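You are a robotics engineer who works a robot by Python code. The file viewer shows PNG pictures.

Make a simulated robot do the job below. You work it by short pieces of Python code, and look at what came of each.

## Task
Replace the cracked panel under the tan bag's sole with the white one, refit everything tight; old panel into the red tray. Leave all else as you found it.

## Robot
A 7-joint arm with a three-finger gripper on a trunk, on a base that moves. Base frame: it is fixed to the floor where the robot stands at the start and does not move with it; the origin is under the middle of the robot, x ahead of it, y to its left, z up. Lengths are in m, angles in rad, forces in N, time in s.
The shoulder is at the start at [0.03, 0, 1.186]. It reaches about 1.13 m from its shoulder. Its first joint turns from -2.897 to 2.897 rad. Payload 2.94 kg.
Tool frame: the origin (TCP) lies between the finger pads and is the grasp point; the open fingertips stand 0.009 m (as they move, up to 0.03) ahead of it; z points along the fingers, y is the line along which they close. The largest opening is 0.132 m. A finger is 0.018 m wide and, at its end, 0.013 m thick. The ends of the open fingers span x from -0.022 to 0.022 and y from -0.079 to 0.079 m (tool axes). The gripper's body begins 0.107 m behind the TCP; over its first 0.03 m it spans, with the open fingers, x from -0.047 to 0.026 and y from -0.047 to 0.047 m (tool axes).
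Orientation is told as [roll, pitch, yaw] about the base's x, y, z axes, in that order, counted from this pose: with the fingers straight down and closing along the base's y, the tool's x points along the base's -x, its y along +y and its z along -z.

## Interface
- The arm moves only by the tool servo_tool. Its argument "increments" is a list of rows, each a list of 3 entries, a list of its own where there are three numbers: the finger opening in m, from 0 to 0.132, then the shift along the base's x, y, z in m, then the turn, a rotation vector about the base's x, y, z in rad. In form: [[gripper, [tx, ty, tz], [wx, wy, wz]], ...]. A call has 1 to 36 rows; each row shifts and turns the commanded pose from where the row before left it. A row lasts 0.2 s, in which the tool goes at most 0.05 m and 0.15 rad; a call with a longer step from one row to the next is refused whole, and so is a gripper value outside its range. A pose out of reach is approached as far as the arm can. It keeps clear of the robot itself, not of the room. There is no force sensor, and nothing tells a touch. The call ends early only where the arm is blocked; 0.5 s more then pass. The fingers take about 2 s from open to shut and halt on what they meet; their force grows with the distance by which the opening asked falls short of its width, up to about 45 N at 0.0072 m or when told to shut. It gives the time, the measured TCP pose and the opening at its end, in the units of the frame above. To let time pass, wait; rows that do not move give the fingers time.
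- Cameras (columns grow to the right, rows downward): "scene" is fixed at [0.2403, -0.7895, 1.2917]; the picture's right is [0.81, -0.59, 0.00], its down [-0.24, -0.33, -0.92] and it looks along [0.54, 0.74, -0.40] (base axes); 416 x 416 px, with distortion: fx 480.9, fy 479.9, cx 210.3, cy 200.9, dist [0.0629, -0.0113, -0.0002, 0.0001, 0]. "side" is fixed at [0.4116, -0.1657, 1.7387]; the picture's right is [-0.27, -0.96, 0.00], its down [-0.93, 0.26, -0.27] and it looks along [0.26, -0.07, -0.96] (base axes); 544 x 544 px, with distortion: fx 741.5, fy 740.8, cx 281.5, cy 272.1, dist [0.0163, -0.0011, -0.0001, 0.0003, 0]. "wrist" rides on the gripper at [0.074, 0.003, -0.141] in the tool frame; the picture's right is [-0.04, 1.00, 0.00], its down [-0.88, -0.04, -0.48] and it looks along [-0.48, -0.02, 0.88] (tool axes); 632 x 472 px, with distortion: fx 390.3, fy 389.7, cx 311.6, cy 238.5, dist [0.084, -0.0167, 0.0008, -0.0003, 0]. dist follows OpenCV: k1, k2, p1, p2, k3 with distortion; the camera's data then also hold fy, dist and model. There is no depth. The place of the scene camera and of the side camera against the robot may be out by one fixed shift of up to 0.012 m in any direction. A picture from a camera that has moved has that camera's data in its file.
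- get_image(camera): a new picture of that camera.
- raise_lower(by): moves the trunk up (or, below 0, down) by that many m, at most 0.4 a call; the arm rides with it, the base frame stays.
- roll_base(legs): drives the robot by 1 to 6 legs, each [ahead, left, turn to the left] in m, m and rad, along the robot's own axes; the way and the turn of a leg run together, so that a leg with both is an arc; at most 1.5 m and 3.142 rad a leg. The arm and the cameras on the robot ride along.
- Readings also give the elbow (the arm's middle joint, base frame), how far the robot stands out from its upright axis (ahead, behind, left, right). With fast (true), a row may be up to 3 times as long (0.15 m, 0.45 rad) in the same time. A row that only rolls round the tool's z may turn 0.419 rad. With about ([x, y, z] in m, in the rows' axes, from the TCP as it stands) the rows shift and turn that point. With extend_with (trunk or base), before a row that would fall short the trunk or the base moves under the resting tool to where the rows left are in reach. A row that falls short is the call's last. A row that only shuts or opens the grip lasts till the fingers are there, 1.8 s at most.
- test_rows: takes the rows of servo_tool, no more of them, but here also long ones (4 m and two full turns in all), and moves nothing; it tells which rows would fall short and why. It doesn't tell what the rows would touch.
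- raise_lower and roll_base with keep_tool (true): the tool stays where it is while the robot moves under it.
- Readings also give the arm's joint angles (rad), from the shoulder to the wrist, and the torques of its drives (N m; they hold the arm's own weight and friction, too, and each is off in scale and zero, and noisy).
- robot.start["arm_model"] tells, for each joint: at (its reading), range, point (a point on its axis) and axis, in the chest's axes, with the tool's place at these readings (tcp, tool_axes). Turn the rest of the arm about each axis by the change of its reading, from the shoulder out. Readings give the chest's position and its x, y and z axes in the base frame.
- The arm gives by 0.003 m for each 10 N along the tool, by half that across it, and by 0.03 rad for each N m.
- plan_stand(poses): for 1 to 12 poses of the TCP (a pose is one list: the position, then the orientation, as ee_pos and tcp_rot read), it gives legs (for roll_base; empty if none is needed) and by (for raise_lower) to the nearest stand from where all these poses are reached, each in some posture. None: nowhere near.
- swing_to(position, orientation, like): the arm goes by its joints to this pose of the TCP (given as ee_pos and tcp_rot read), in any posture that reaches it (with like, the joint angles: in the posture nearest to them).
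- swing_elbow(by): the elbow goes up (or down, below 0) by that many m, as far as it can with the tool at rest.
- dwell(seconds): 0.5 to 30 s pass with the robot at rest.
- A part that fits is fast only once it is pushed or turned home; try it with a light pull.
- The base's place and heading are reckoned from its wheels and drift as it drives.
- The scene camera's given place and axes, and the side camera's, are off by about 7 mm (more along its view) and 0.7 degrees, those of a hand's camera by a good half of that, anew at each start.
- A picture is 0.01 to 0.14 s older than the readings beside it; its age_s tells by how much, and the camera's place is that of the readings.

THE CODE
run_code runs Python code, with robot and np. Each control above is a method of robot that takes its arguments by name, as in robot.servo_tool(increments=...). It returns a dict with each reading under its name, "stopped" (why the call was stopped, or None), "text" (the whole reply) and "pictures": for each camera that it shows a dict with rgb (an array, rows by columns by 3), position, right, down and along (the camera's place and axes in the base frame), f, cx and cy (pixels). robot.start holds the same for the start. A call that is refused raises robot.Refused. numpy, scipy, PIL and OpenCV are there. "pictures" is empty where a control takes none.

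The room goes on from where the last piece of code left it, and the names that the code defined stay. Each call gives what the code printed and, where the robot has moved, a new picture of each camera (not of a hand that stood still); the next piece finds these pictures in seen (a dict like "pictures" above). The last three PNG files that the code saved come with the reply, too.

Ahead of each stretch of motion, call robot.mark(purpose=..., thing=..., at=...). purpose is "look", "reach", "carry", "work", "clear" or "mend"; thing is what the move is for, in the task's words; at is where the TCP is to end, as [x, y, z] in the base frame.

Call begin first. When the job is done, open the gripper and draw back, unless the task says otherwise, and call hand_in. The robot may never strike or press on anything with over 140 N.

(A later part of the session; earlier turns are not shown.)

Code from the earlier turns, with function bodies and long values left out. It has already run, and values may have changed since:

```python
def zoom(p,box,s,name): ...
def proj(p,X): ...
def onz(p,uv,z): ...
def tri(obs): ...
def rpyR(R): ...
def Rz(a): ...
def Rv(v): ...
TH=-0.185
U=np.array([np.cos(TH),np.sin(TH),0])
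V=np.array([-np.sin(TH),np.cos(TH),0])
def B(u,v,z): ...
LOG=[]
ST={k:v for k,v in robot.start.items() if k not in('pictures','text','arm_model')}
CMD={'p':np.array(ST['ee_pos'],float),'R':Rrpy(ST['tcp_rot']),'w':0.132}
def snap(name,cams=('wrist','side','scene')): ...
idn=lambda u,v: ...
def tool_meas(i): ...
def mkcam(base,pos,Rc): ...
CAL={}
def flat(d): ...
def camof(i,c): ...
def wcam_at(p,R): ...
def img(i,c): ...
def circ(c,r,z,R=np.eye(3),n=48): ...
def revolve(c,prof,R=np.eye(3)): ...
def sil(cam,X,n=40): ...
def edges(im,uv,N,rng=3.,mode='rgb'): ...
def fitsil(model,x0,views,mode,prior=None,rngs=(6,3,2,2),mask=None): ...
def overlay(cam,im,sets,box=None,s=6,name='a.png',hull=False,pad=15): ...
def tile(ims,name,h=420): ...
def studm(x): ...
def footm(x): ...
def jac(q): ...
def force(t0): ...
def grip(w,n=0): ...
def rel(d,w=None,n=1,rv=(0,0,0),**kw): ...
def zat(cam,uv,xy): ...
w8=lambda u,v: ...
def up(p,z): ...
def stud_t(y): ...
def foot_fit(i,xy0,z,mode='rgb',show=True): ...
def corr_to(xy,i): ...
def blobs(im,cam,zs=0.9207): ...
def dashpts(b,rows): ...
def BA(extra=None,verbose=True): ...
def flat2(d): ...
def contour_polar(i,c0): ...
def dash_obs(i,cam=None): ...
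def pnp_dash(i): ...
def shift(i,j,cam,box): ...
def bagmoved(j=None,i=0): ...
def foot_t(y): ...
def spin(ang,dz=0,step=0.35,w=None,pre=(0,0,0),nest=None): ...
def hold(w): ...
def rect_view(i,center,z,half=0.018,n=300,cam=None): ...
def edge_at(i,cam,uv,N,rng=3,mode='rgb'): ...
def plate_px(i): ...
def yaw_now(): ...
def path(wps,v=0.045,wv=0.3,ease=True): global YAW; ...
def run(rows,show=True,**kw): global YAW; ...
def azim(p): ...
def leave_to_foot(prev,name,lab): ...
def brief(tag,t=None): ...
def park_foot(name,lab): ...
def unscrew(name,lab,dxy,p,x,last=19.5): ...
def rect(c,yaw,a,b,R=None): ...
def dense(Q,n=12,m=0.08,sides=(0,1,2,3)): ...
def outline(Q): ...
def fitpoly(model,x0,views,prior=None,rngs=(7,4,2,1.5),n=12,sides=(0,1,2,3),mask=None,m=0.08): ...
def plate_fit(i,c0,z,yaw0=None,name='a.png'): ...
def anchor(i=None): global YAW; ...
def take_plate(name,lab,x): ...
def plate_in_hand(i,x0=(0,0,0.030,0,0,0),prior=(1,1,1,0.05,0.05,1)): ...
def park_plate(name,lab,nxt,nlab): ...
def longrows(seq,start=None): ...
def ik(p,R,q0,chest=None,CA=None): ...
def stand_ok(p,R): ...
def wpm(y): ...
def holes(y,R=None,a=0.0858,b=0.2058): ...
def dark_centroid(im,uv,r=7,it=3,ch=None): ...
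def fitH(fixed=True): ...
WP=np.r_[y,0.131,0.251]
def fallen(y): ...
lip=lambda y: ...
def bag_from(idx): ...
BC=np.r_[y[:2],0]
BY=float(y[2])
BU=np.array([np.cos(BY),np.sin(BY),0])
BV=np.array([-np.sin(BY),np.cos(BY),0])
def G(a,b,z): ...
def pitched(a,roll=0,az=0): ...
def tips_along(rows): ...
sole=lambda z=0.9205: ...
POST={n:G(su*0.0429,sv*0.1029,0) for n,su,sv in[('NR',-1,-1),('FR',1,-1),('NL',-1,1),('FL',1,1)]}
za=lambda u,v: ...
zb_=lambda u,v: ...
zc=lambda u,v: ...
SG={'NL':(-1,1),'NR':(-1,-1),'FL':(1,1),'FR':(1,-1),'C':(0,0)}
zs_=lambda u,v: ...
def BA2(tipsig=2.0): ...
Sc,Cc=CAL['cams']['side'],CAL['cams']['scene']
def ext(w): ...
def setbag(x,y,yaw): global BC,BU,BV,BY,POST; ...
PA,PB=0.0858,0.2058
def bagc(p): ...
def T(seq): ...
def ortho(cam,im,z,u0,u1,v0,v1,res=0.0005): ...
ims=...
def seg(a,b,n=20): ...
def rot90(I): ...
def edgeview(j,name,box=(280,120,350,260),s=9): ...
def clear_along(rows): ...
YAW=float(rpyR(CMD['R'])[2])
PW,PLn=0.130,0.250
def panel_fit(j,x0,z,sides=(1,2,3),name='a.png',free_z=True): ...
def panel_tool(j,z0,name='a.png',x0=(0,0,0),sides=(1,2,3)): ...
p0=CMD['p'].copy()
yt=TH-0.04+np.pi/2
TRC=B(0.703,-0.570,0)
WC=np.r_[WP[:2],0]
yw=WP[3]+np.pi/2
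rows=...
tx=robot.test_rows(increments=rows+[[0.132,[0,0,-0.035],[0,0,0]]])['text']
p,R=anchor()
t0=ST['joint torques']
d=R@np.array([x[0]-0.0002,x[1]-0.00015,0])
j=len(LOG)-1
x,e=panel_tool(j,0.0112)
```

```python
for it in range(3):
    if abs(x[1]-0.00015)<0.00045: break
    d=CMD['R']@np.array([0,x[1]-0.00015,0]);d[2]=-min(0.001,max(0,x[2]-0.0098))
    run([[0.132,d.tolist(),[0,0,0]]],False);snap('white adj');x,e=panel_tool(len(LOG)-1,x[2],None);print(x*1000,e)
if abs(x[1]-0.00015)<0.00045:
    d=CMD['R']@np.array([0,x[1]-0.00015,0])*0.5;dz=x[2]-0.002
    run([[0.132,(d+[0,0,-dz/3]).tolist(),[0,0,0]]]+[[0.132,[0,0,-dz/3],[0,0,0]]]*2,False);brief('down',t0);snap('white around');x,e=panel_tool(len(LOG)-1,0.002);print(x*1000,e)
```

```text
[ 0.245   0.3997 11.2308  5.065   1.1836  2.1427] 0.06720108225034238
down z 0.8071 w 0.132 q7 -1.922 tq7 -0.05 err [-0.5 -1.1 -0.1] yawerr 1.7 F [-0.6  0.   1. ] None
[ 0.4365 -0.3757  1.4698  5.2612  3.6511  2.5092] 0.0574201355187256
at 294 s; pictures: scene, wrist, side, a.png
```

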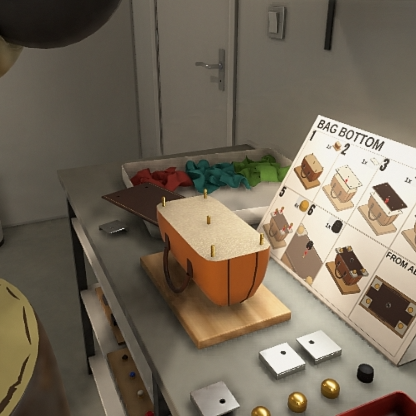

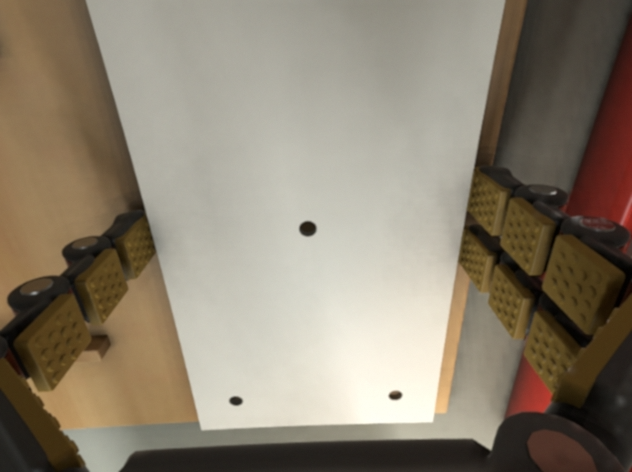

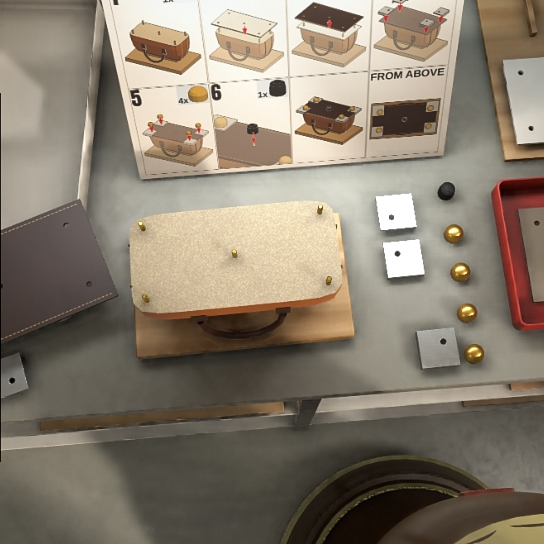

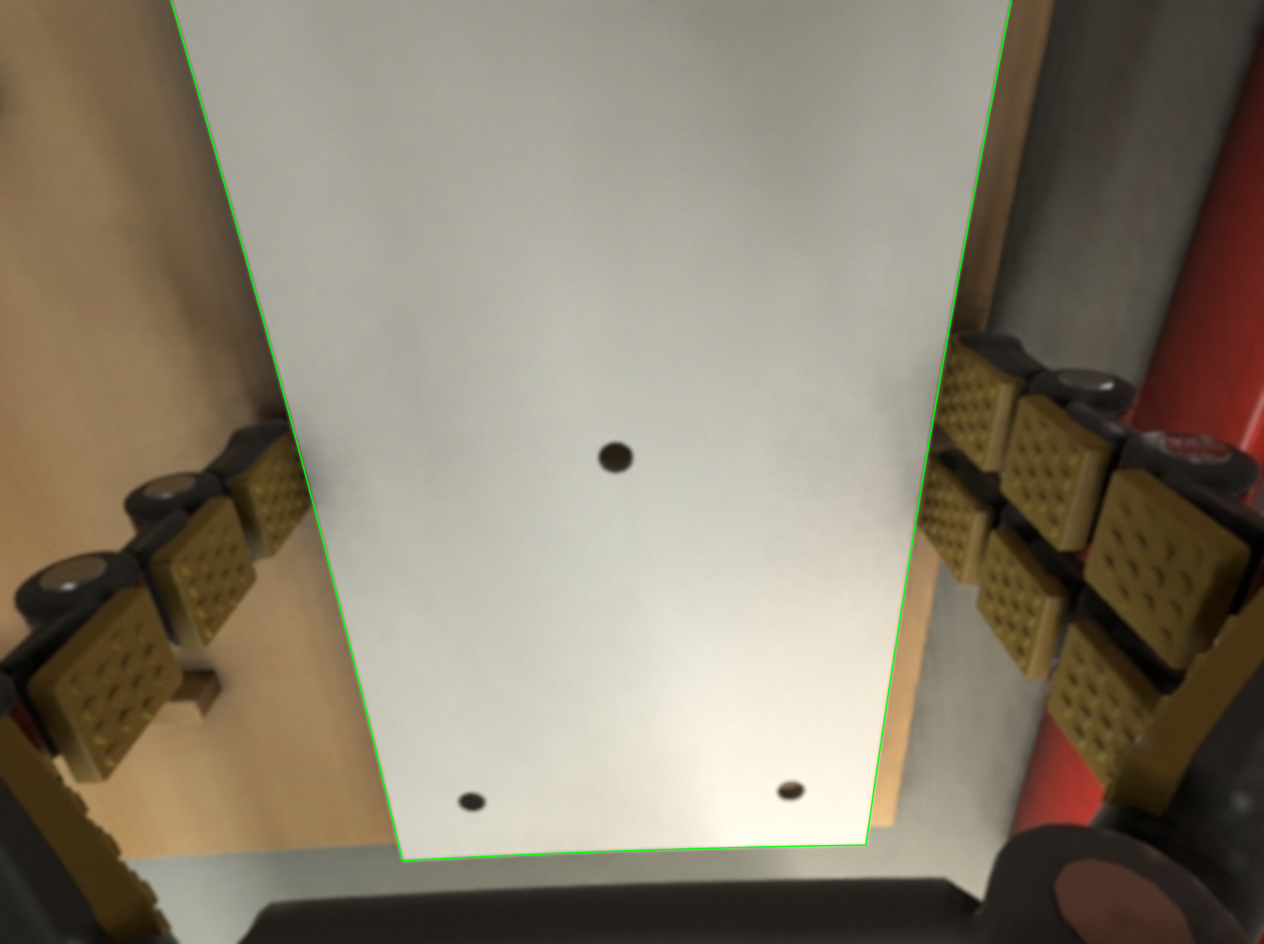

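```python
for i,l in enumerate(LOG): 
    if i>95: print(i,l[0], np.round(tool_meas(i)[0],4), np.round(rpyR(tool_meas(i)[1]),3))
print(ST)
tile([img(len(LOG)-1,'wrist'),img(len(LOG)-1,'side'),img(len(LOG)-1,'scene')]) if False else None
from PIL import Image
Image.fromarray(img(len(LOG)-1,'wrist')).save('w.png');Image.fromarray(img(len(LOG)-1,'side')).save('s.png');Image.fromarray(img(len(LOG)-1,'scene')).save('c.png')
```

```text
96 FL plate released [ 0.5871 -0.3974  0.8166] [ 0.     0.002 -0.175]
97 over NL plate [ 0.6462 -0.0753  0.9748] [ 0.     0.001 -0.174]
98 over NL plate 2 [ 0.646  -0.0741  0.9682] [-0.002 -0.004 -1.754]
99 NL plate gripped [ 0.6468 -0.0756  0.9523] [ 0.007 -0.002 -1.756]
100 NL plate lifted [ 0.6455 -0.0756  0.9691] [ 0.001 -0.004 -1.757]
101 NL plate down [ 0.5242 -0.4136  0.8188] [ 0.003 -0.004 -1.756]
102 NL plate released [ 0.5237 -0.4133  0.8175] [ 0.002 -0.006 -1.755]
103 over lip [ 0.5571 -0.3603  0.8243] [-0.003 -0.005 -1.765]
104 lip pinched [ 0.5566 -0.3617  0.8109] [-0.003 -0.005 -1.765]
105 lip lifted [ 0.5548 -0.3733  0.841 ] [-0.002 -0.005 -1.765]
106 flip over sole [ 0.6442 -0.1342  0.9673] [ 0.002 -0.002  1.383]
107 flip set [ 0.6436 -0.1352  0.9549] [ 0.004 -0.002  1.39 ]
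108 level pre plate [ 0.5536 -0.1253  0.9195] [-1.143  1.567  1.819]
109 flip gripped [ 0.5818 -0.1324  0.9193] [-1.566  1.567  1.394]
110 flip low [0.61   0.123  0.8329] [-0.005 -1.251  0.077]
111 flip down [0.6103 0.1231 0.8144] [-0.001 -1.255  0.073]
112 flip released [0.6104 0.1237 0.8136] [-0.005 -1.255  0.079]
113 pre pinch [ 0.5701 -0.1721  0.9227] [-1.571  0.001  1.394]
114 pinch in [ 0.5839 -0.1769  0.9209] [-1.569  0.001  1.393]
115 sole pinched [ 0.5863 -0.1767  0.9213] [-1.569  0.002  1.393]
116 sole lift 6 [ 0.5859 -0.1773  0.9259] [-1.564  0.003  1.394]
117 sole clear [ 0.5917 -0.1544  0.9629] [-1.568 -0.003  1.419]
118 sole over rim [0.6553 0.0852 0.8525] [-1.57  -0.006  1.711]
119 sole on rim [0.6551 0.0848 0.8271] [-1.579 -0.002  1.708]
120 sole released [0.6546 0.0848 0.8271] [-1.579 -0.001  1.709]
121 over old panel [ 0.6784 -0.1914  0.9526] [0.003 0.    1.388]
122 old panel low [ 0.6771 -0.1915  0.9297] [0.003 0.001 1.388]
123 old panel around [ 0.6766 -0.1917  0.921 ] [0.003 0.002 1.396]
124 old panel gripped [ 0.6773 -0.1918  0.9216] [0.005 0.002 1.397]
125 old panel lifted [ 0.6775 -0.1918  0.946 ] [ 0.002 -0.004  1.395]
126 over red tray [ 0.5806 -0.6901  0.8452] [-0.002 -0.     1.344]
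127 old panel in tray [ 0.5854 -0.6895  0.7938] [-0.001  0.001  1.36 ]
128 old panel released [ 0.5853 -0.6896  0.7942] [ 0.001 -0.001  1.36 ]
129 over white [ 0.7968 -0.7417  0.8365] [ 0.002 -0.001  1.367]
130 white low [ 0.799  -0.7416  0.8168] [ 0.004 -0.003  1.378]
131 white adj [ 0.7978 -0.7416  0.8172] [ 0.004 -0.004  1.379]
132 white around [ 0.7966 -0.7409  0.8077] [ 0.004 -0.003  1.378]
{'stopped': None, 'time': 293.7, 'ee_pos': [0.7964, -0.7425, 0.8071], 'tcp_rot': [0.004, -0.003, 1.379], 'gripper_width': 0.132, 'joint angles': [0.344, 1.021, 0.147, 1.237, 0.003, 0.735, -1.922], 'joint torques': [0.13, -31.33, -27.91, -9.73, 0.21, -0.19, -0.05], 'elbow': [0.526, -0.5802, 1.3598], "joints allow a turn about the tool's z of": [4.887, -1.047], 'trunk travel left (down, up)': [-0.256, 0.284], 'robot x, y, heading': [0.1481, -0.3601, -0.196], 'stands out': [0.803, 0.285, 0.272, 0.34], 'chest position': [0.1525, -0.3641, 1.1913], 'chest axes': [[0.9805, -0.1966, -0.0065], [0.1967, 0.9805, 0.0012], [0.0061, -0.0025, 1.0]]}
at 294 s; pictures: w.png, s.png, c.png
```

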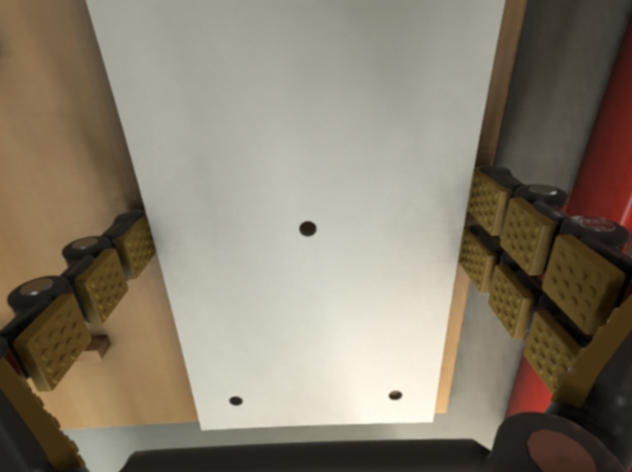

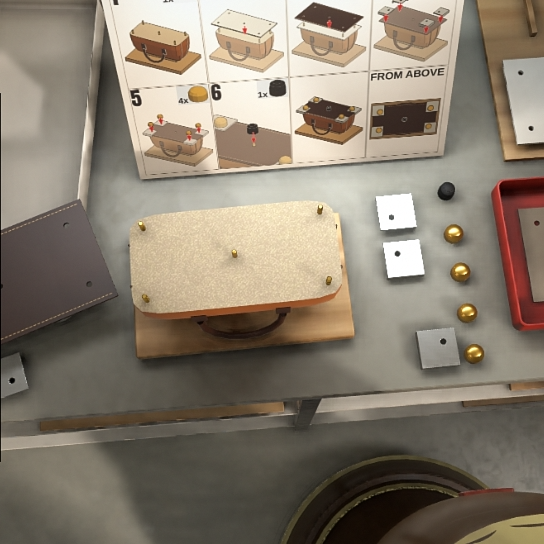

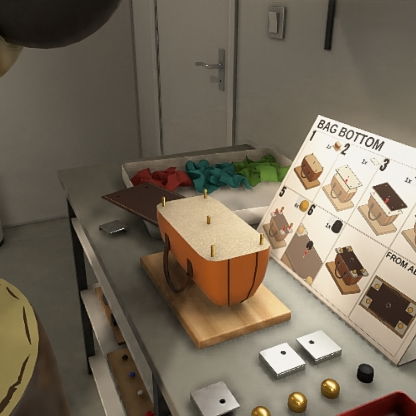

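```python
robot.mark(purpose="reach",thing="white panel",at=CMD['p'].tolist())
run([[0.124,[0,0,0],[0,0,0]]]+hold(0.124)*3,show=False); brief('grip')
snap('white gripped'); j=len(LOG)-1
print(panel_tool(j,0.002,name='a.png'))
```

```text
grip z 0.8085 w 0.1299 q7 -1.923 tq7 0.04 err [ 0.7 -1.5  1.3] yawerr 1.7 F  None
(array([-0.0002,  0.0001,  0.0022,  0.0043,  0.0028,  0.0031]), np.float64(0.06118158884640934))
at 296 s; pictures: scene, wrist, side, a.png
```

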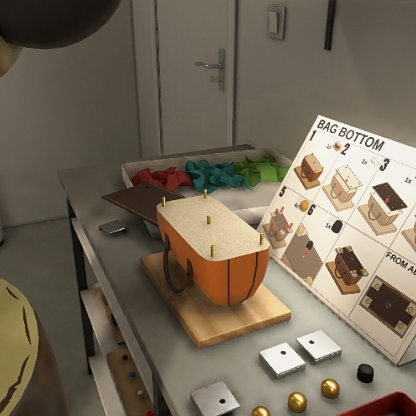

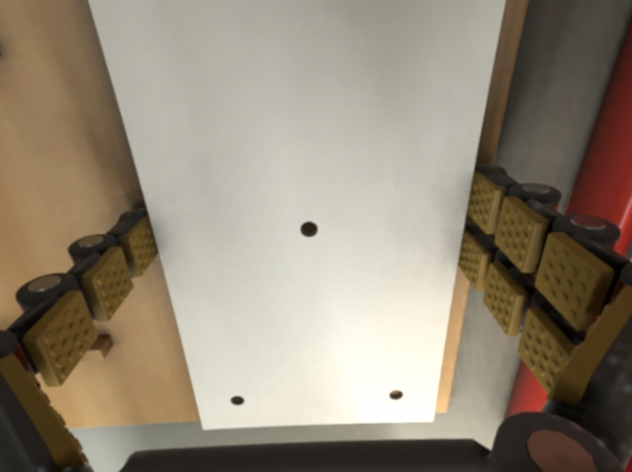

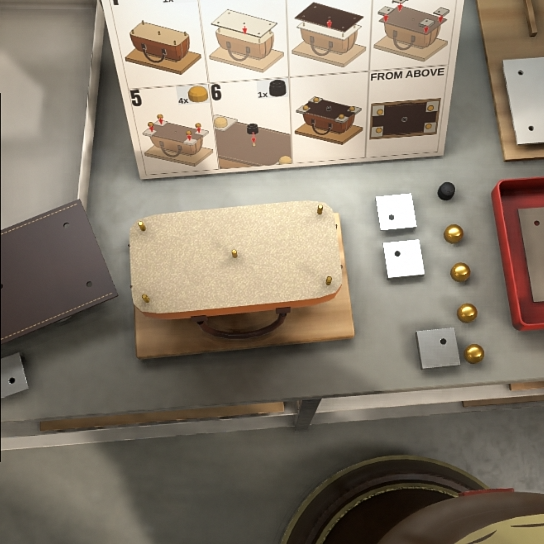

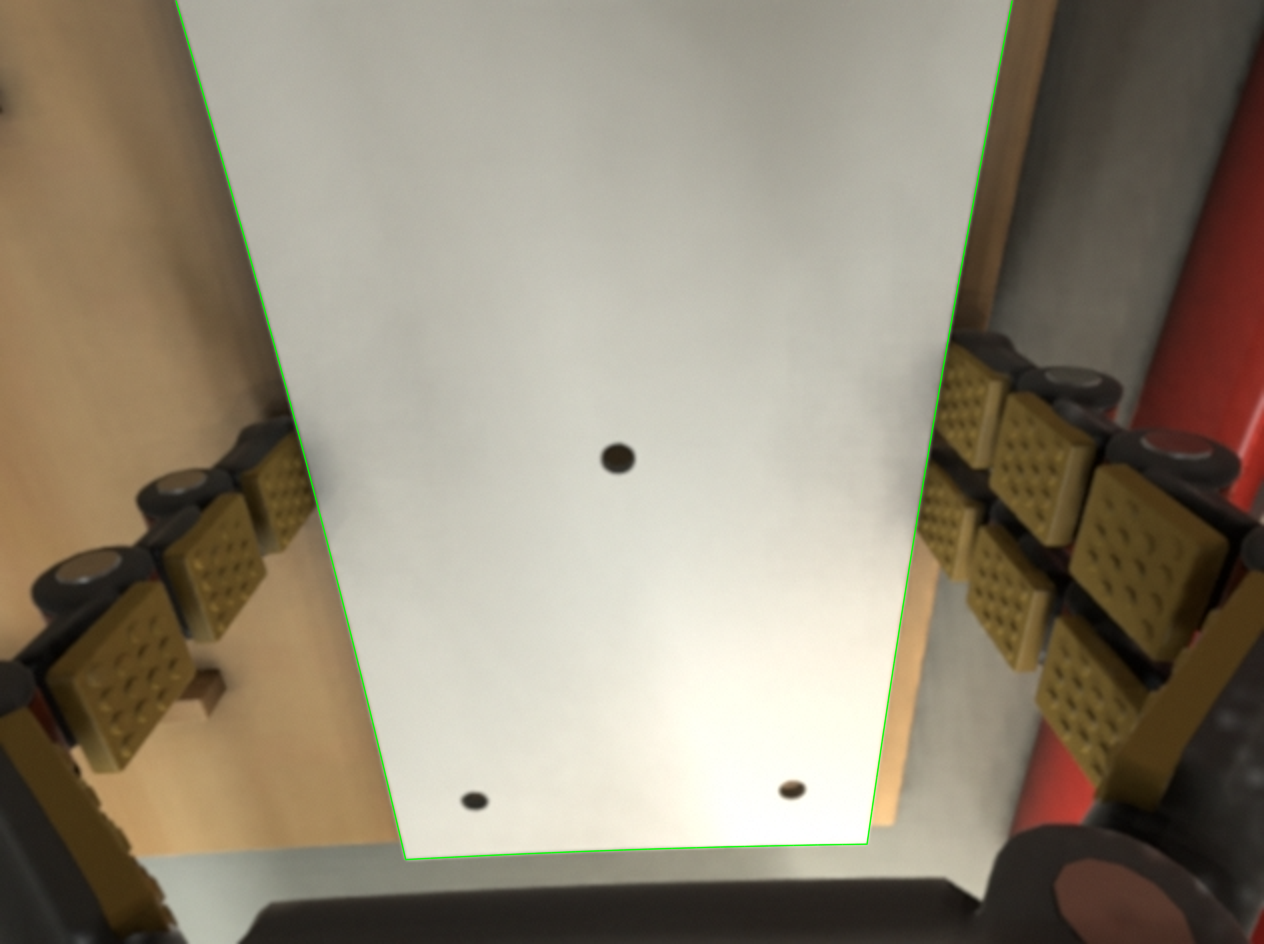

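```python
j=len(LOG)-1
print(BC,BY,POST)
sets=[]
for n in ['NR','FR','NL','FL']:
    p=POST[n]; sets.append(np.vstack([circ(up(p,0.915),0.003),circ(up(p,0.9365),0.003)]))
p=POST['C'];sets.append(np.vstack([circ(up(p,0.915),0.003),circ(up(p,0.929),0.003)]))
ims=[overlay(Sc,img(j,'side'),[s],s=12,name=None,hull=True,pad=8) for s in sets]
tile(ims,'a.png',300)
ims=[overlay(Cc,img(j,'scene'),[s],s=12,name=None,hull=True,pad=8) for s in sets]
tile(ims,'b.png',300)
bagmoved()
tile([img(121,'wrist'),img(125,'wrist')],'c.png',472)
```

```text
[ 0.676  -0.1923  0.    ] -0.179313242549414 {'NL': array([ 0.6521, -0.0834,  0.    ]), 'NR': array([ 0.6154, -0.2859,  0.    ]), 'FL': array([ 0.7365, -0.0987,  0.    ]), 'FR': array([ 0.6998, -0.3012,  0.    ]), 'C': array([ 0.676 , -0.1923,  0.    ])}
Traceback (most recent call last):
  File "code104", line 5, in <module>
    p=POST[n]; sets.append(np.vstack([circ(up(p,0.915),0.003),circ(up(p,0.9365),0.003)]))
                                      ~~~~^^^^^^^^^^^^^^^^^^^
TypeError: circ() missing 1 required positional argument: 'z'
at 296 s; pictures: none, as the robot has not moved
```

```python
j=len(LOG)-1
sets=[]
for n in ['NR','FR','NL','FL']:
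    p=POST[n]; sets.append(np.vstack([circ(p,0.003,0.915),circ(p,0.003,0.9365)]))
p=POST['C'];sets.append(np.vstack([circ(p,0.003,0.915),circ(p,0.003,0.929)]))
ims=[overlay(Sc,img(j,'side'),[s],s=12,name=None,hull=True,pad=8) for s in sets]
tile(ims,'a.png',300)
ims=[overlay(Cc,img(j,'scene'),[s],s=12,name=None,hull=True,pad=8) for s in sets]
tile(ims,'b.png',300)
bagmoved()
tile([img(121,'wrist'),img(125,'wrist')],'c.png',472)
```

```text
board NR [-0.34  0.61] board FR [-0.01  0.59] bag [-0.19  0.55] ref tray [-0.02 -0.03]
at 296 s; pictures: a.png, b.png, c.png
```

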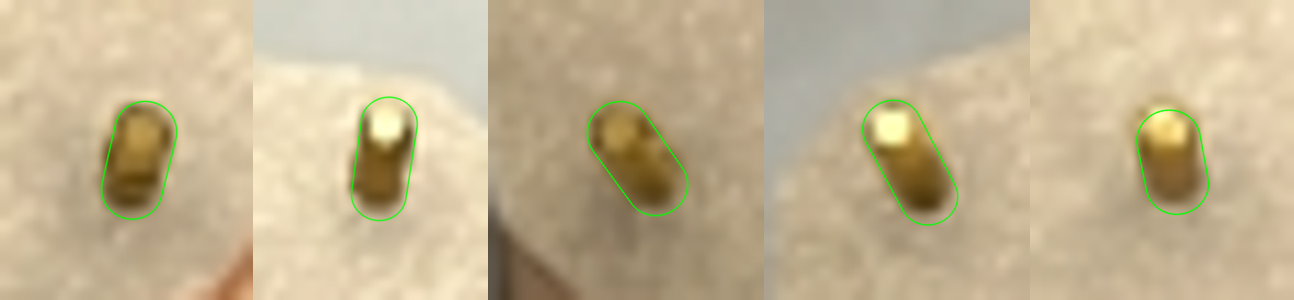

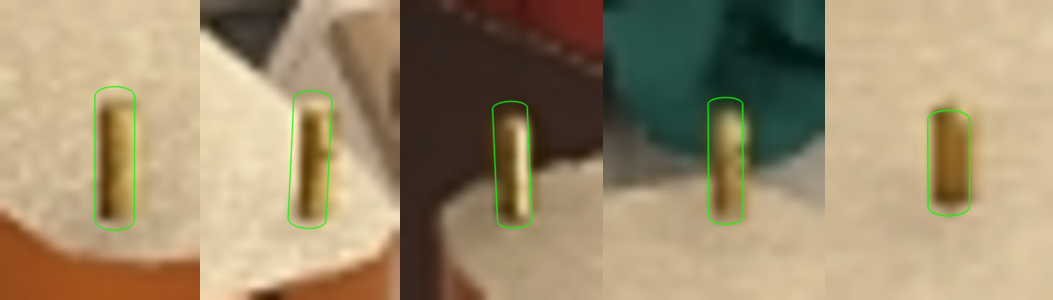

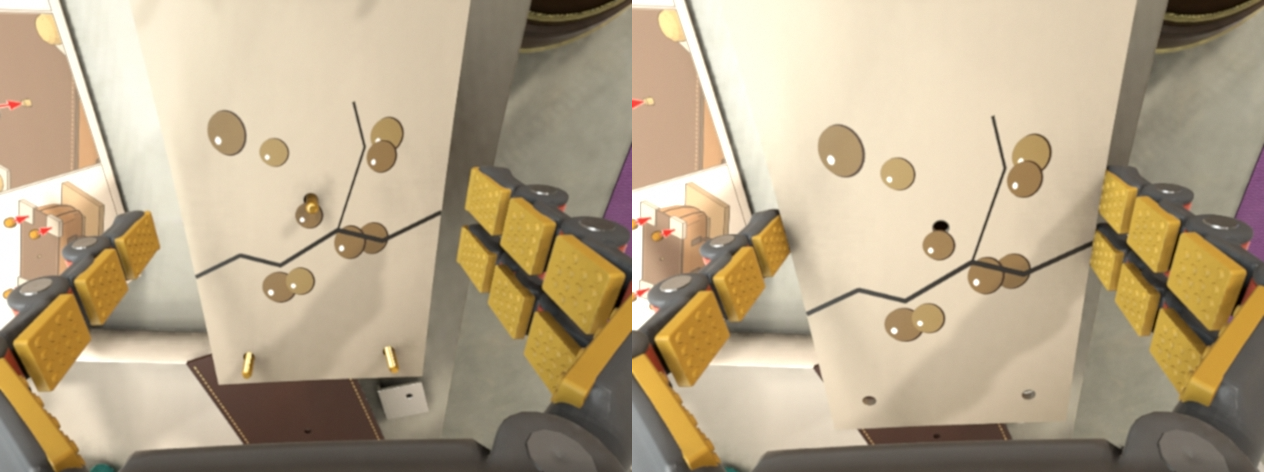

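```python
tgt=np.array([0.6770,-0.1921,0.952]); yw=BY+np.pi/2
p0=CMD['p'].copy()
wps=[(up(p0,0.83),None,0.124,0.02),(up(p0,0.87)-U*0.02,None,0.124),(B(0.78,-0.52,0.945),None,0.124),(B(0.71,-0.36,0.975),yw,0.124),(up(tgt,0.972)-V*0.03,yw,0.124),(tgt,yw,0.124,0.025)]
rows=path(wps)
print(len(rows),robot.test_rows(increments=rows[:36])['text'][:300])
robot.mark(purpose="carry",thing="white panel",at=tgt.tolist())
run(rows); snap('white over posts'); j=len(LOG)-1
print(panel_tool(j,0.002,name=None))
print(tool_meas(j)[0],rpyR(tool_meas(j)[1]))
```

```text
18 every row is in reach
t 300.3 pos [0.6774, -0.193, 0.9521] uvz [ 0.7013 -0.0651  0.9521] rot [0.001, 0.0, 1.384] w 0.1299 stop None 
  q [-0.532, 0.384, 0.321, 1.84, 0.0, 0.593, -1.052] tq [0.37, -19.82, -23.37, -8.85, 0.1, -0.23, -0.12]
  meas-cmd mm [ 0.4 -0.9  0.1] mrad [ 0.182   0.9833 -7.4831]
(array([-0.0003,  0.0001,  0.0021,  0.004 ,  0.0031,  0.0035]), np.float64(0.07252310414287422))
[ 0.6776 -0.192   0.9522] [ 0.0005 -0.0004  1.3845]
at 300 s; pictures: scene, wrist, side
```

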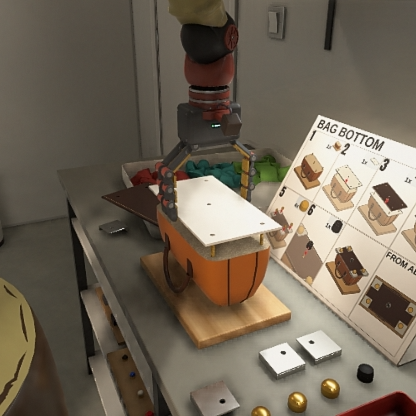

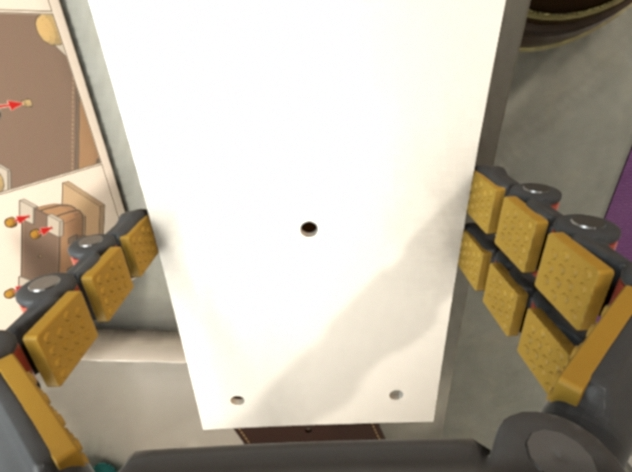

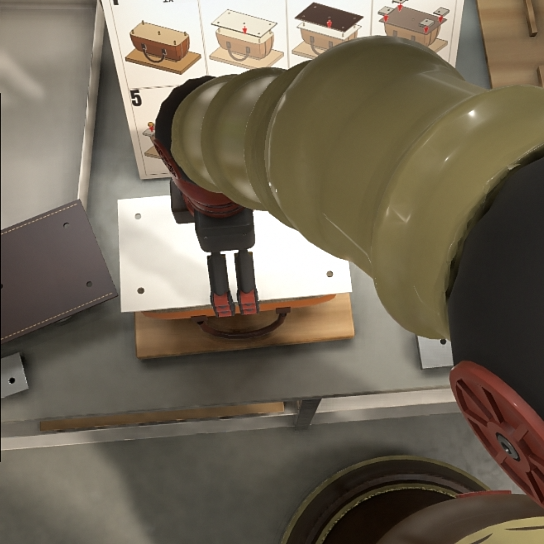

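```python
def panel_world(j,name='a.png'):
    p,R=tool_meas(j); x,e=panel_tool(j,0.002,name=None)
    c=p+R@x[:3]; Rp=R@Rv([x[4],x[5],0])@Rz(x[3]+np.pi/2)
    return c,Rp
c,Rp=panel_world(j); print(c, Rp)
def side_holes(j,zp,c,yaw,names=('NL','FL','NR')):
    out={}
    for n in names:
        su,sv=SG[n]; X=np.array(c)+Rz(yaw)@np.array([su*PA/2,sv*PB/2,0]); X[2]=zp-0.002
        uv=proj(Sc,X[None])[0]; m,w=dark_centroid(img(j,'side'),uv,r=6)
        P=onz(Sc,m,zp-0.002); out[n]=P
        print(n,uv.round(1),m.round(1),'hole-post (a,b) mm',np.round([(P-POST[n])@BU*1000,(P-POST[n])@BV*1000],2))
    return out
H=side_holes(j,c[2],c,BY)
# posts in bare image
def post_fit(i,n,cam='side',zt=0.9350):
    C_=Sc if cam=='side' else Cc
    m=lambda y:np.vstack([circ([y[0],y[1],0],0.0029,0.9155),circ([y[0],y[1],0],0.0029,zt-0.001),circ([y[0],y[1],0],0.002,zt)])
    x,e=fitsil(m,POST[n][:2],[(C_,img(i,cam))],'rgb',rngs=(2,2))
    return np.r_[x,0]
for n in ('NL','FL','NR','FR'):
    P=post_fit(j-1,n); print(n,'post-model',np.round([(P-POST[n])@BU*1000,(P-POST[n])@BV*1000],2))
# panel by edges in scene + side
mm=lambda y:rect([y[0],y[1],y[2]],y[3],PW,PLn)
def msk(cam,uv):
    if cam is Sc: return (uv[:,0]<168)|((uv[:,1]>260)&((uv[:,0]<205)|(uv[:,0]>265)))
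    return np.ones(len(uv),bool)
x,e=fitpoly(mm,[c[0],c[1],c[2],BY],[(Sc,img(j,'side'))],prior=[1,1,0.0003,1],n=30,mask=msk,rngs=(3,2,1.5)); print('side',x,e,bagc(x[:3]),x[3]-BY)
overlay(Sc,img(j,'side'),[outline(mm(x))],s=5,name='a.png')
overlay(Cc,img(j,'scene'),[outline(mm(x))]+[np.array([h]) for h in holes(x)]+[np.array([up(POST[n],x[2])]) for n in POST],s=8,name='b.png')
for b in [(0,5,70,130),(0,170,100,260),(100,325,180,370),(540,0,630,50),(250,428,390,440)]:
    print(b,shift(121,j,'wrist',b))
print(tool_meas(121)[0],rpyR(tool_meas(121)[1]))
```

```text
[ 0.6776 -0.1918  0.9501] [[-0.9819  0.1891  0.002 ]
 [ 0.1891  0.9819 -0.0036]
 [-0.0026 -0.0031 -1.    ]]
NL [141.1 292. ] [140.4 290.4] hole-post (a,b) mm [3.5  1.57]
FL [137.3 218.3] [137.5 215.6] hole-post (a,b) mm [4.68 0.52]
NR [328.9 273.8] [329.5 273.5] hole-post (a,b) mm [1.76 0.19]
NL post-model [0.8  0.45]
FL post-model [0.89 0.57]
NR post-model [0.68 0.13]
FR post-model [1.01 0.08]
side [ 0.6777 -0.192   0.9502 -0.1903] 0.13944738329121265 [0.0016 0.0006 0.9502] -0.011016855761712824
(0, 5, 70, 130) [0.12 0.22]
(0, 170, 100, 260) [ 0.72 -0.2 ]
(100, 325, 180, 370) [-0.81 -0.59]
(540, 0, 630, 50) [ 0.03 -0.82]
(250, 428, 390, 440) [0.83 0.34]
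[ 0.6784 -0.1914  0.9526] [0.0035 0.0001 1.3878]
at 300 s; pictures: a.png, b.png
```

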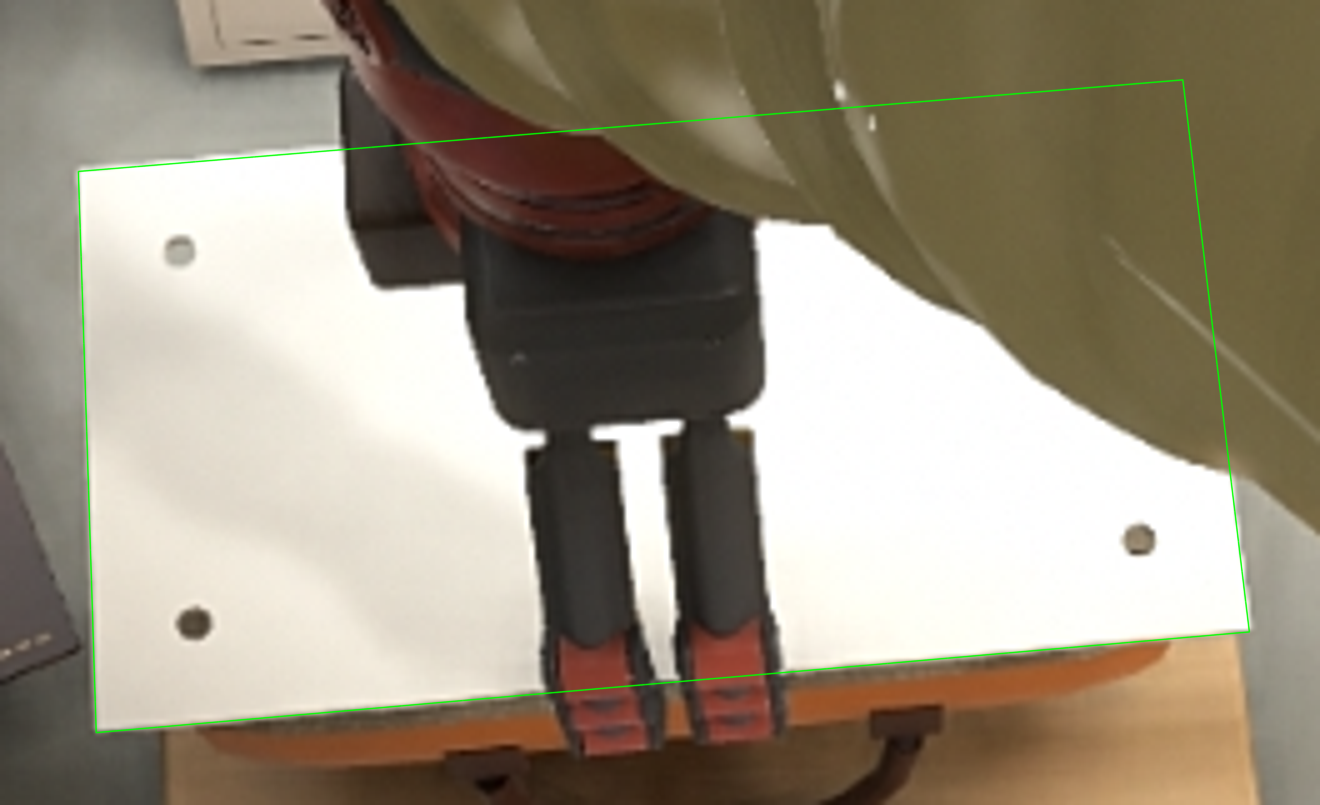

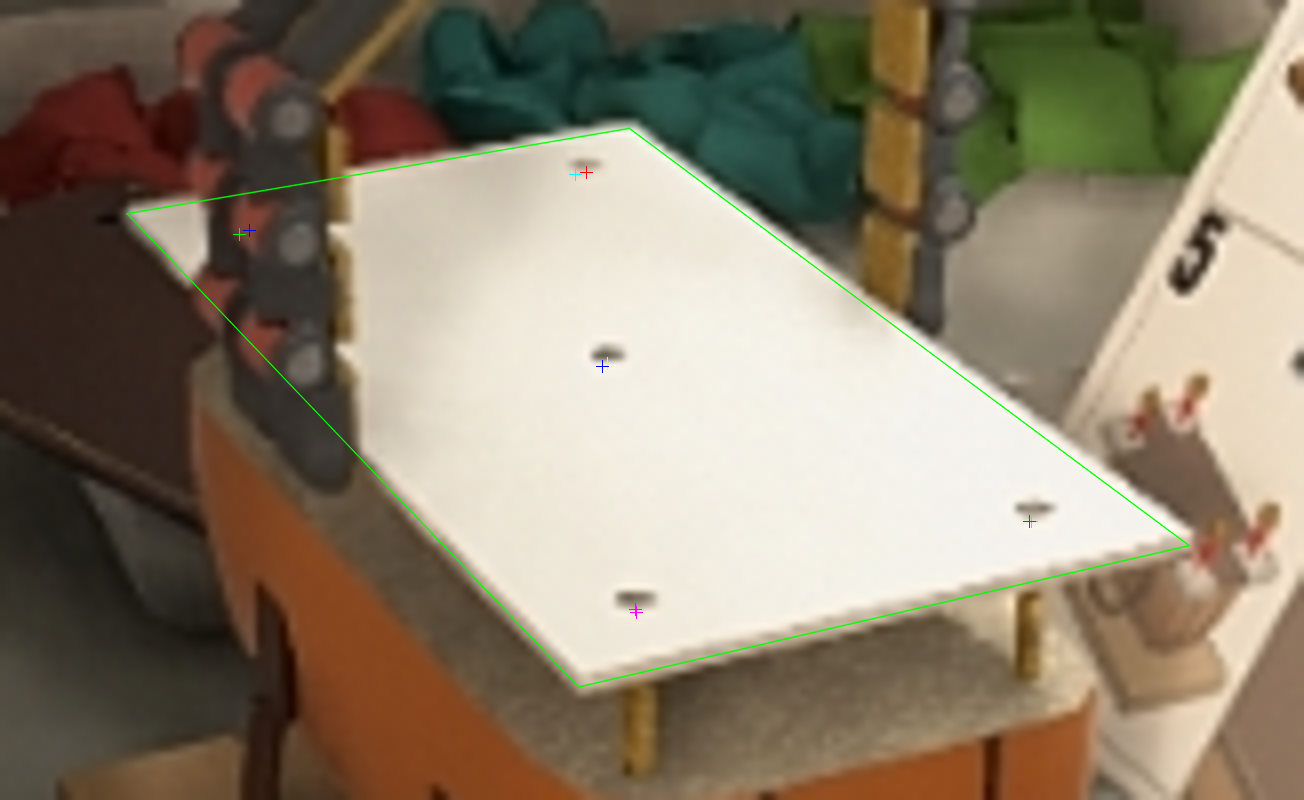

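```python
print(Sc is CAL['cams']['side'],Cc is CAL['cams']['scene'], CAL.keys(), CAL['bag'])
def obs_holes(i,ztop,c,yaw,show=None):
    res={}
    for n in ('NL','FL','NR','FR','C'):
        su,sv=SG[n]; X=np.array(c)+Rz(yaw)@np.array([su*PA/2,sv*PB/2,0]); X[2]=ztop
        o={}
        for cn,C_,r in (('side',Sc,6),('scene',Cc,4)):
            uv=proj(C_,X[None])[0]; m,w=dark_centroid(img(i,cn),uv,r=r)
            o[cn]=m
        res[n]=o
    return res
for i,zt in ((125,0.9445),(j,0.951)):
    r=obs_holes(i,zt,tool_meas(i)[0],BY)
    print(i,tool_meas(i)[0],rpyR(tool_meas(i)[1]))
    for n in ('FL','NR'):
        X,e=tri([(Sc,r[n]['side']),(Cc,r[n]['scene'])]); print(n,r[n],X,np.round(e,2),'ab-post',np.round([(X-POST[n])@BU*1000,(X-POST[n])@BV*1000],2))
ims=[]
for i in (124,125,j):
    ims.append(np.array(Image.fromarray(img(i,'side')).crop((110,185,365,325)).resize((1275,700),Image.BICUBIC)))
Image.fromarray(np.vstack(ims[:2])).save('a.png')
ims=[]
for i in (124,125):
    ims.append(np.array(Image.fromarray(img(i,'scene')).crop((140,165,290,275)).resize((1050,770),Image.BICUBIC)))
Image.fromarray(np.vstack(ims[:2])).save('b.png')
```

```text
True True dict_keys(['mnt', 'side', 'scene', 'drift', 'tool', 'z', 'pt', 'cams', 'wcam', 'tp', 'bag', 'bag0', 'bag1', 'b2', 'dim']) [ 0.676  -0.1923  0.9233 -0.1793  0.0652  0.0052]
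125 [ 0.6775 -0.1918  0.946 ] [ 0.0025 -0.0043  1.3945]
FL {'side': array([139.1059, 219.0129]), 'scene': array([204.5858, 183.4013])} [ 0.737  -0.0994  0.9461] [[-0.11  0.56]
 [ 0.31 -0.11]] ab-post [ 0.57 -0.58]
NR {'side': array([329.9508, 274.6563]), 'scene': array([213.0204, 239.4532])} [ 0.6167 -0.2867  0.9444] [[ 0.   -0.01]
 [-0.01  0.  ]] ab-post [ 1.45 -0.52]
134 [ 0.6776 -0.192   0.9522] [ 0.0005 -0.0004  1.3845]
FL {'side': array([137.5084, 215.6225]), 'scene': array([205.6222, 180.    ])} [ 0.7391 -0.0994  0.9525] [[-0.05  0.26]
 [ 0.15 -0.05]] ab-post [ 2.65 -0.13]
NR {'side': array([329.4935, 273.5204]), 'scene': array([211.8311, 234.437 ])} [ 0.6158 -0.2853  0.9527] [[-0.04  0.19]
 [ 0.13 -0.04]] ab-post [0.28 0.71]
at 300 s; pictures: a.png, b.png
```

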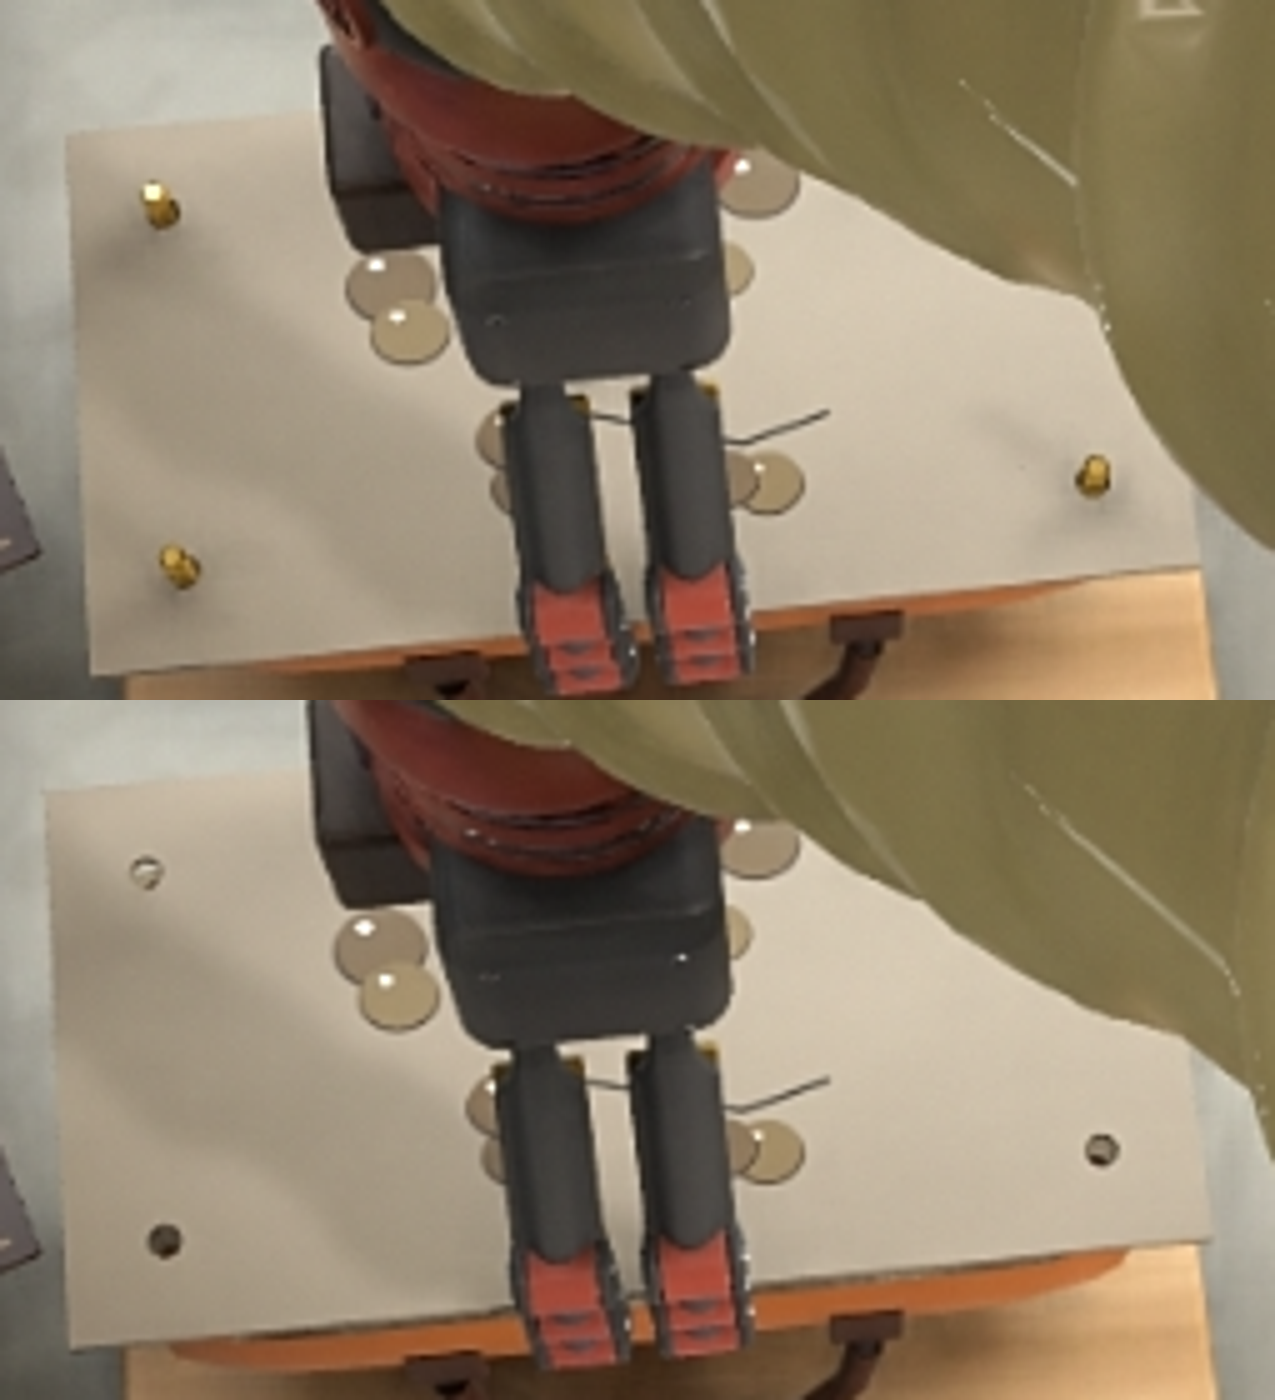

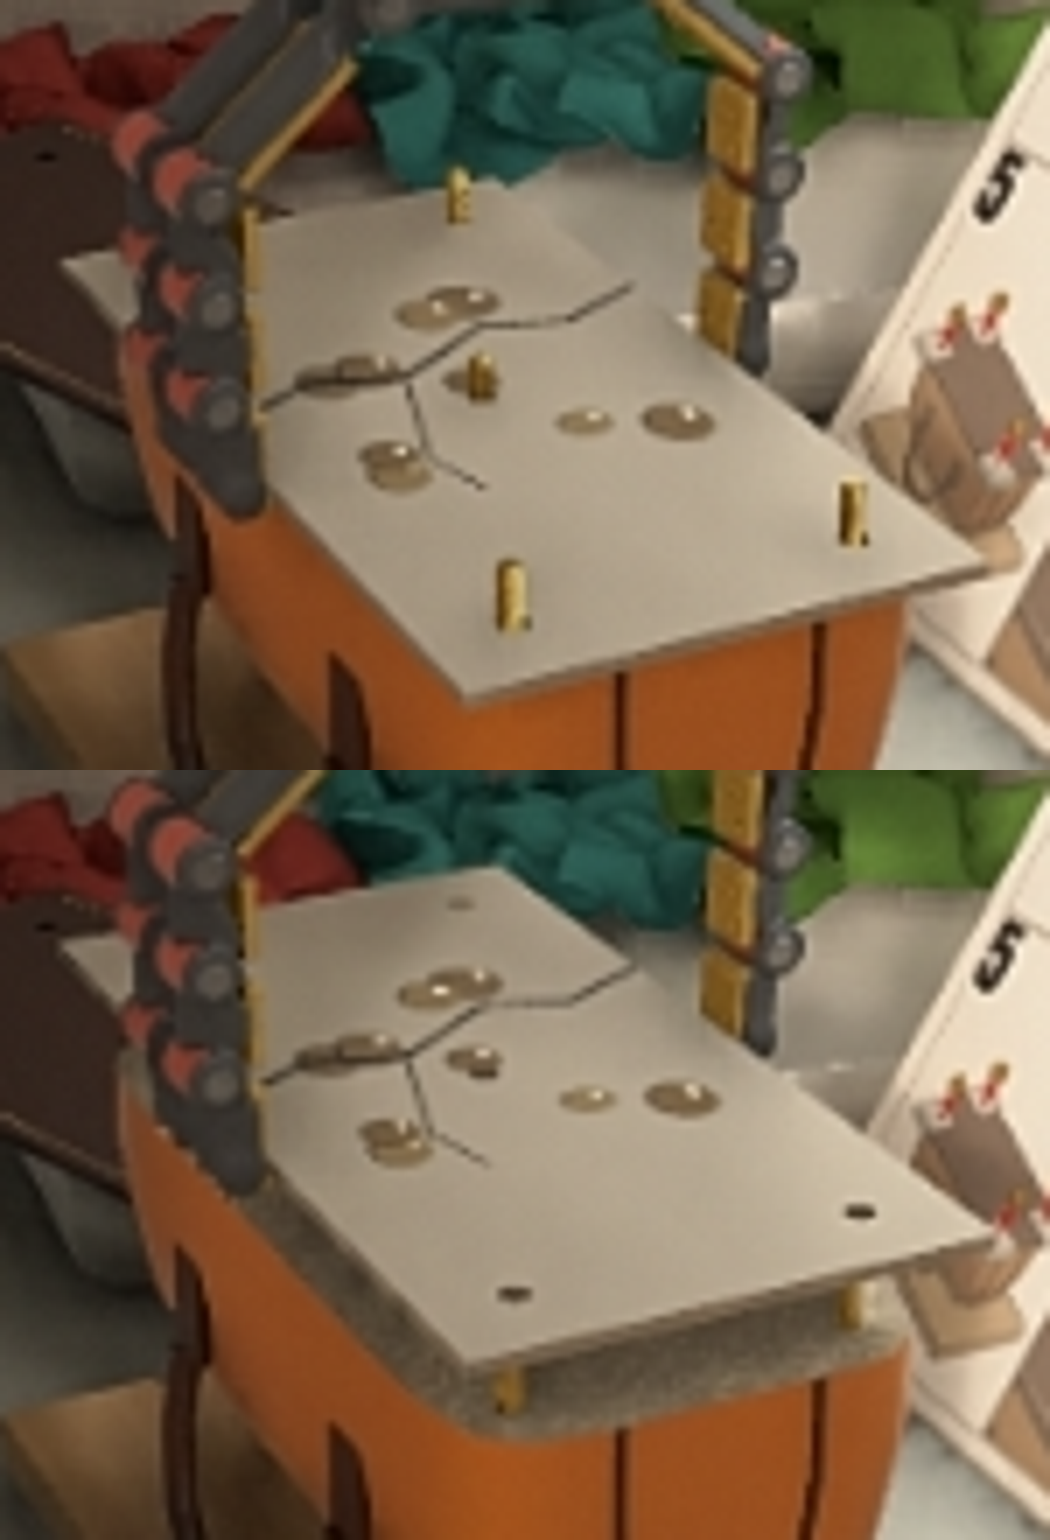

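```python
d=-0.0006*BU-0.0002*BV+np.array([0,0,-0.008])
robot.mark(purpose="carry",thing="white panel",at=[0.6765,-0.1922,0.9215])
run([[0.124,(d/2).tolist(),[0,0,0.0055]]]*2+hold(0.124)); snap('white low'); j=len(LOG)-1
def panel_check(j):
    p,R=tool_meas(j); c,Rp=panel_world(j); print('wrist: centre ab',np.round(bagc(c)[:2]*1000,2),'z',c[2].round(4),'yaw err',round((np.arctan2(-Rp[1,0],-Rp[0,0])-BY)*1000,1))
    r=obs_holes(j,p[2]-0.001,p,BY); E={}
    for n in ('FL','NR'):
        X,e=tri([(Sc,r[n]['side']),(Cc,r[n]['scene'])]); E[n]=np.array([(X-POST[n])@BU*1000,(X-POST[n])@BV*1000]); print(n,X[2].round(4),np.round(e,2).ravel(),'ab-post',E[n].round(2))
    print('centre',((E['FL']+E['NR'])/2).round(2),'yaw mrad',round(-(E['FL']-E['NR'])@np.array([PB,-PA])/(PA**2+PB**2),1))
panel_check(j)
zoom(img(j,'side'),(110,185,365,325),5,'a.png')
```

```text
t 301.2 pos [0.6777, -0.1928, 0.9442] uvz [ 0.7016 -0.0648  0.9442] rot [0.004, 0.005, 1.4] w 0.1299 stop None 
  q [-0.532, 0.396, 0.33, 1.834, -0.002, 0.581, -1.065] tq [-0.91, -20.81, -24.09, -6.9, 0.09, -0.19, -0.03]
  meas-cmd mm [ 1.3261 -0.6102  0.2   ] mrad [-4.2533  4.7863 -2.4931]
wrist: centre ab [1.25 0.74] z 0.9425 yaw err 3.5
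FL 0.9429 [ 0.04 -0.2  -0.11  0.04] ab-post [1.53 0.09]
NR 0.944 [ 0.02 -0.12 -0.09  0.03] ab-post [ 1.98 -0.25]
centre [ 1.75 -0.08] yaw mrad 2.4
at 301 s; pictures: scene, wrist, side, a.png
```

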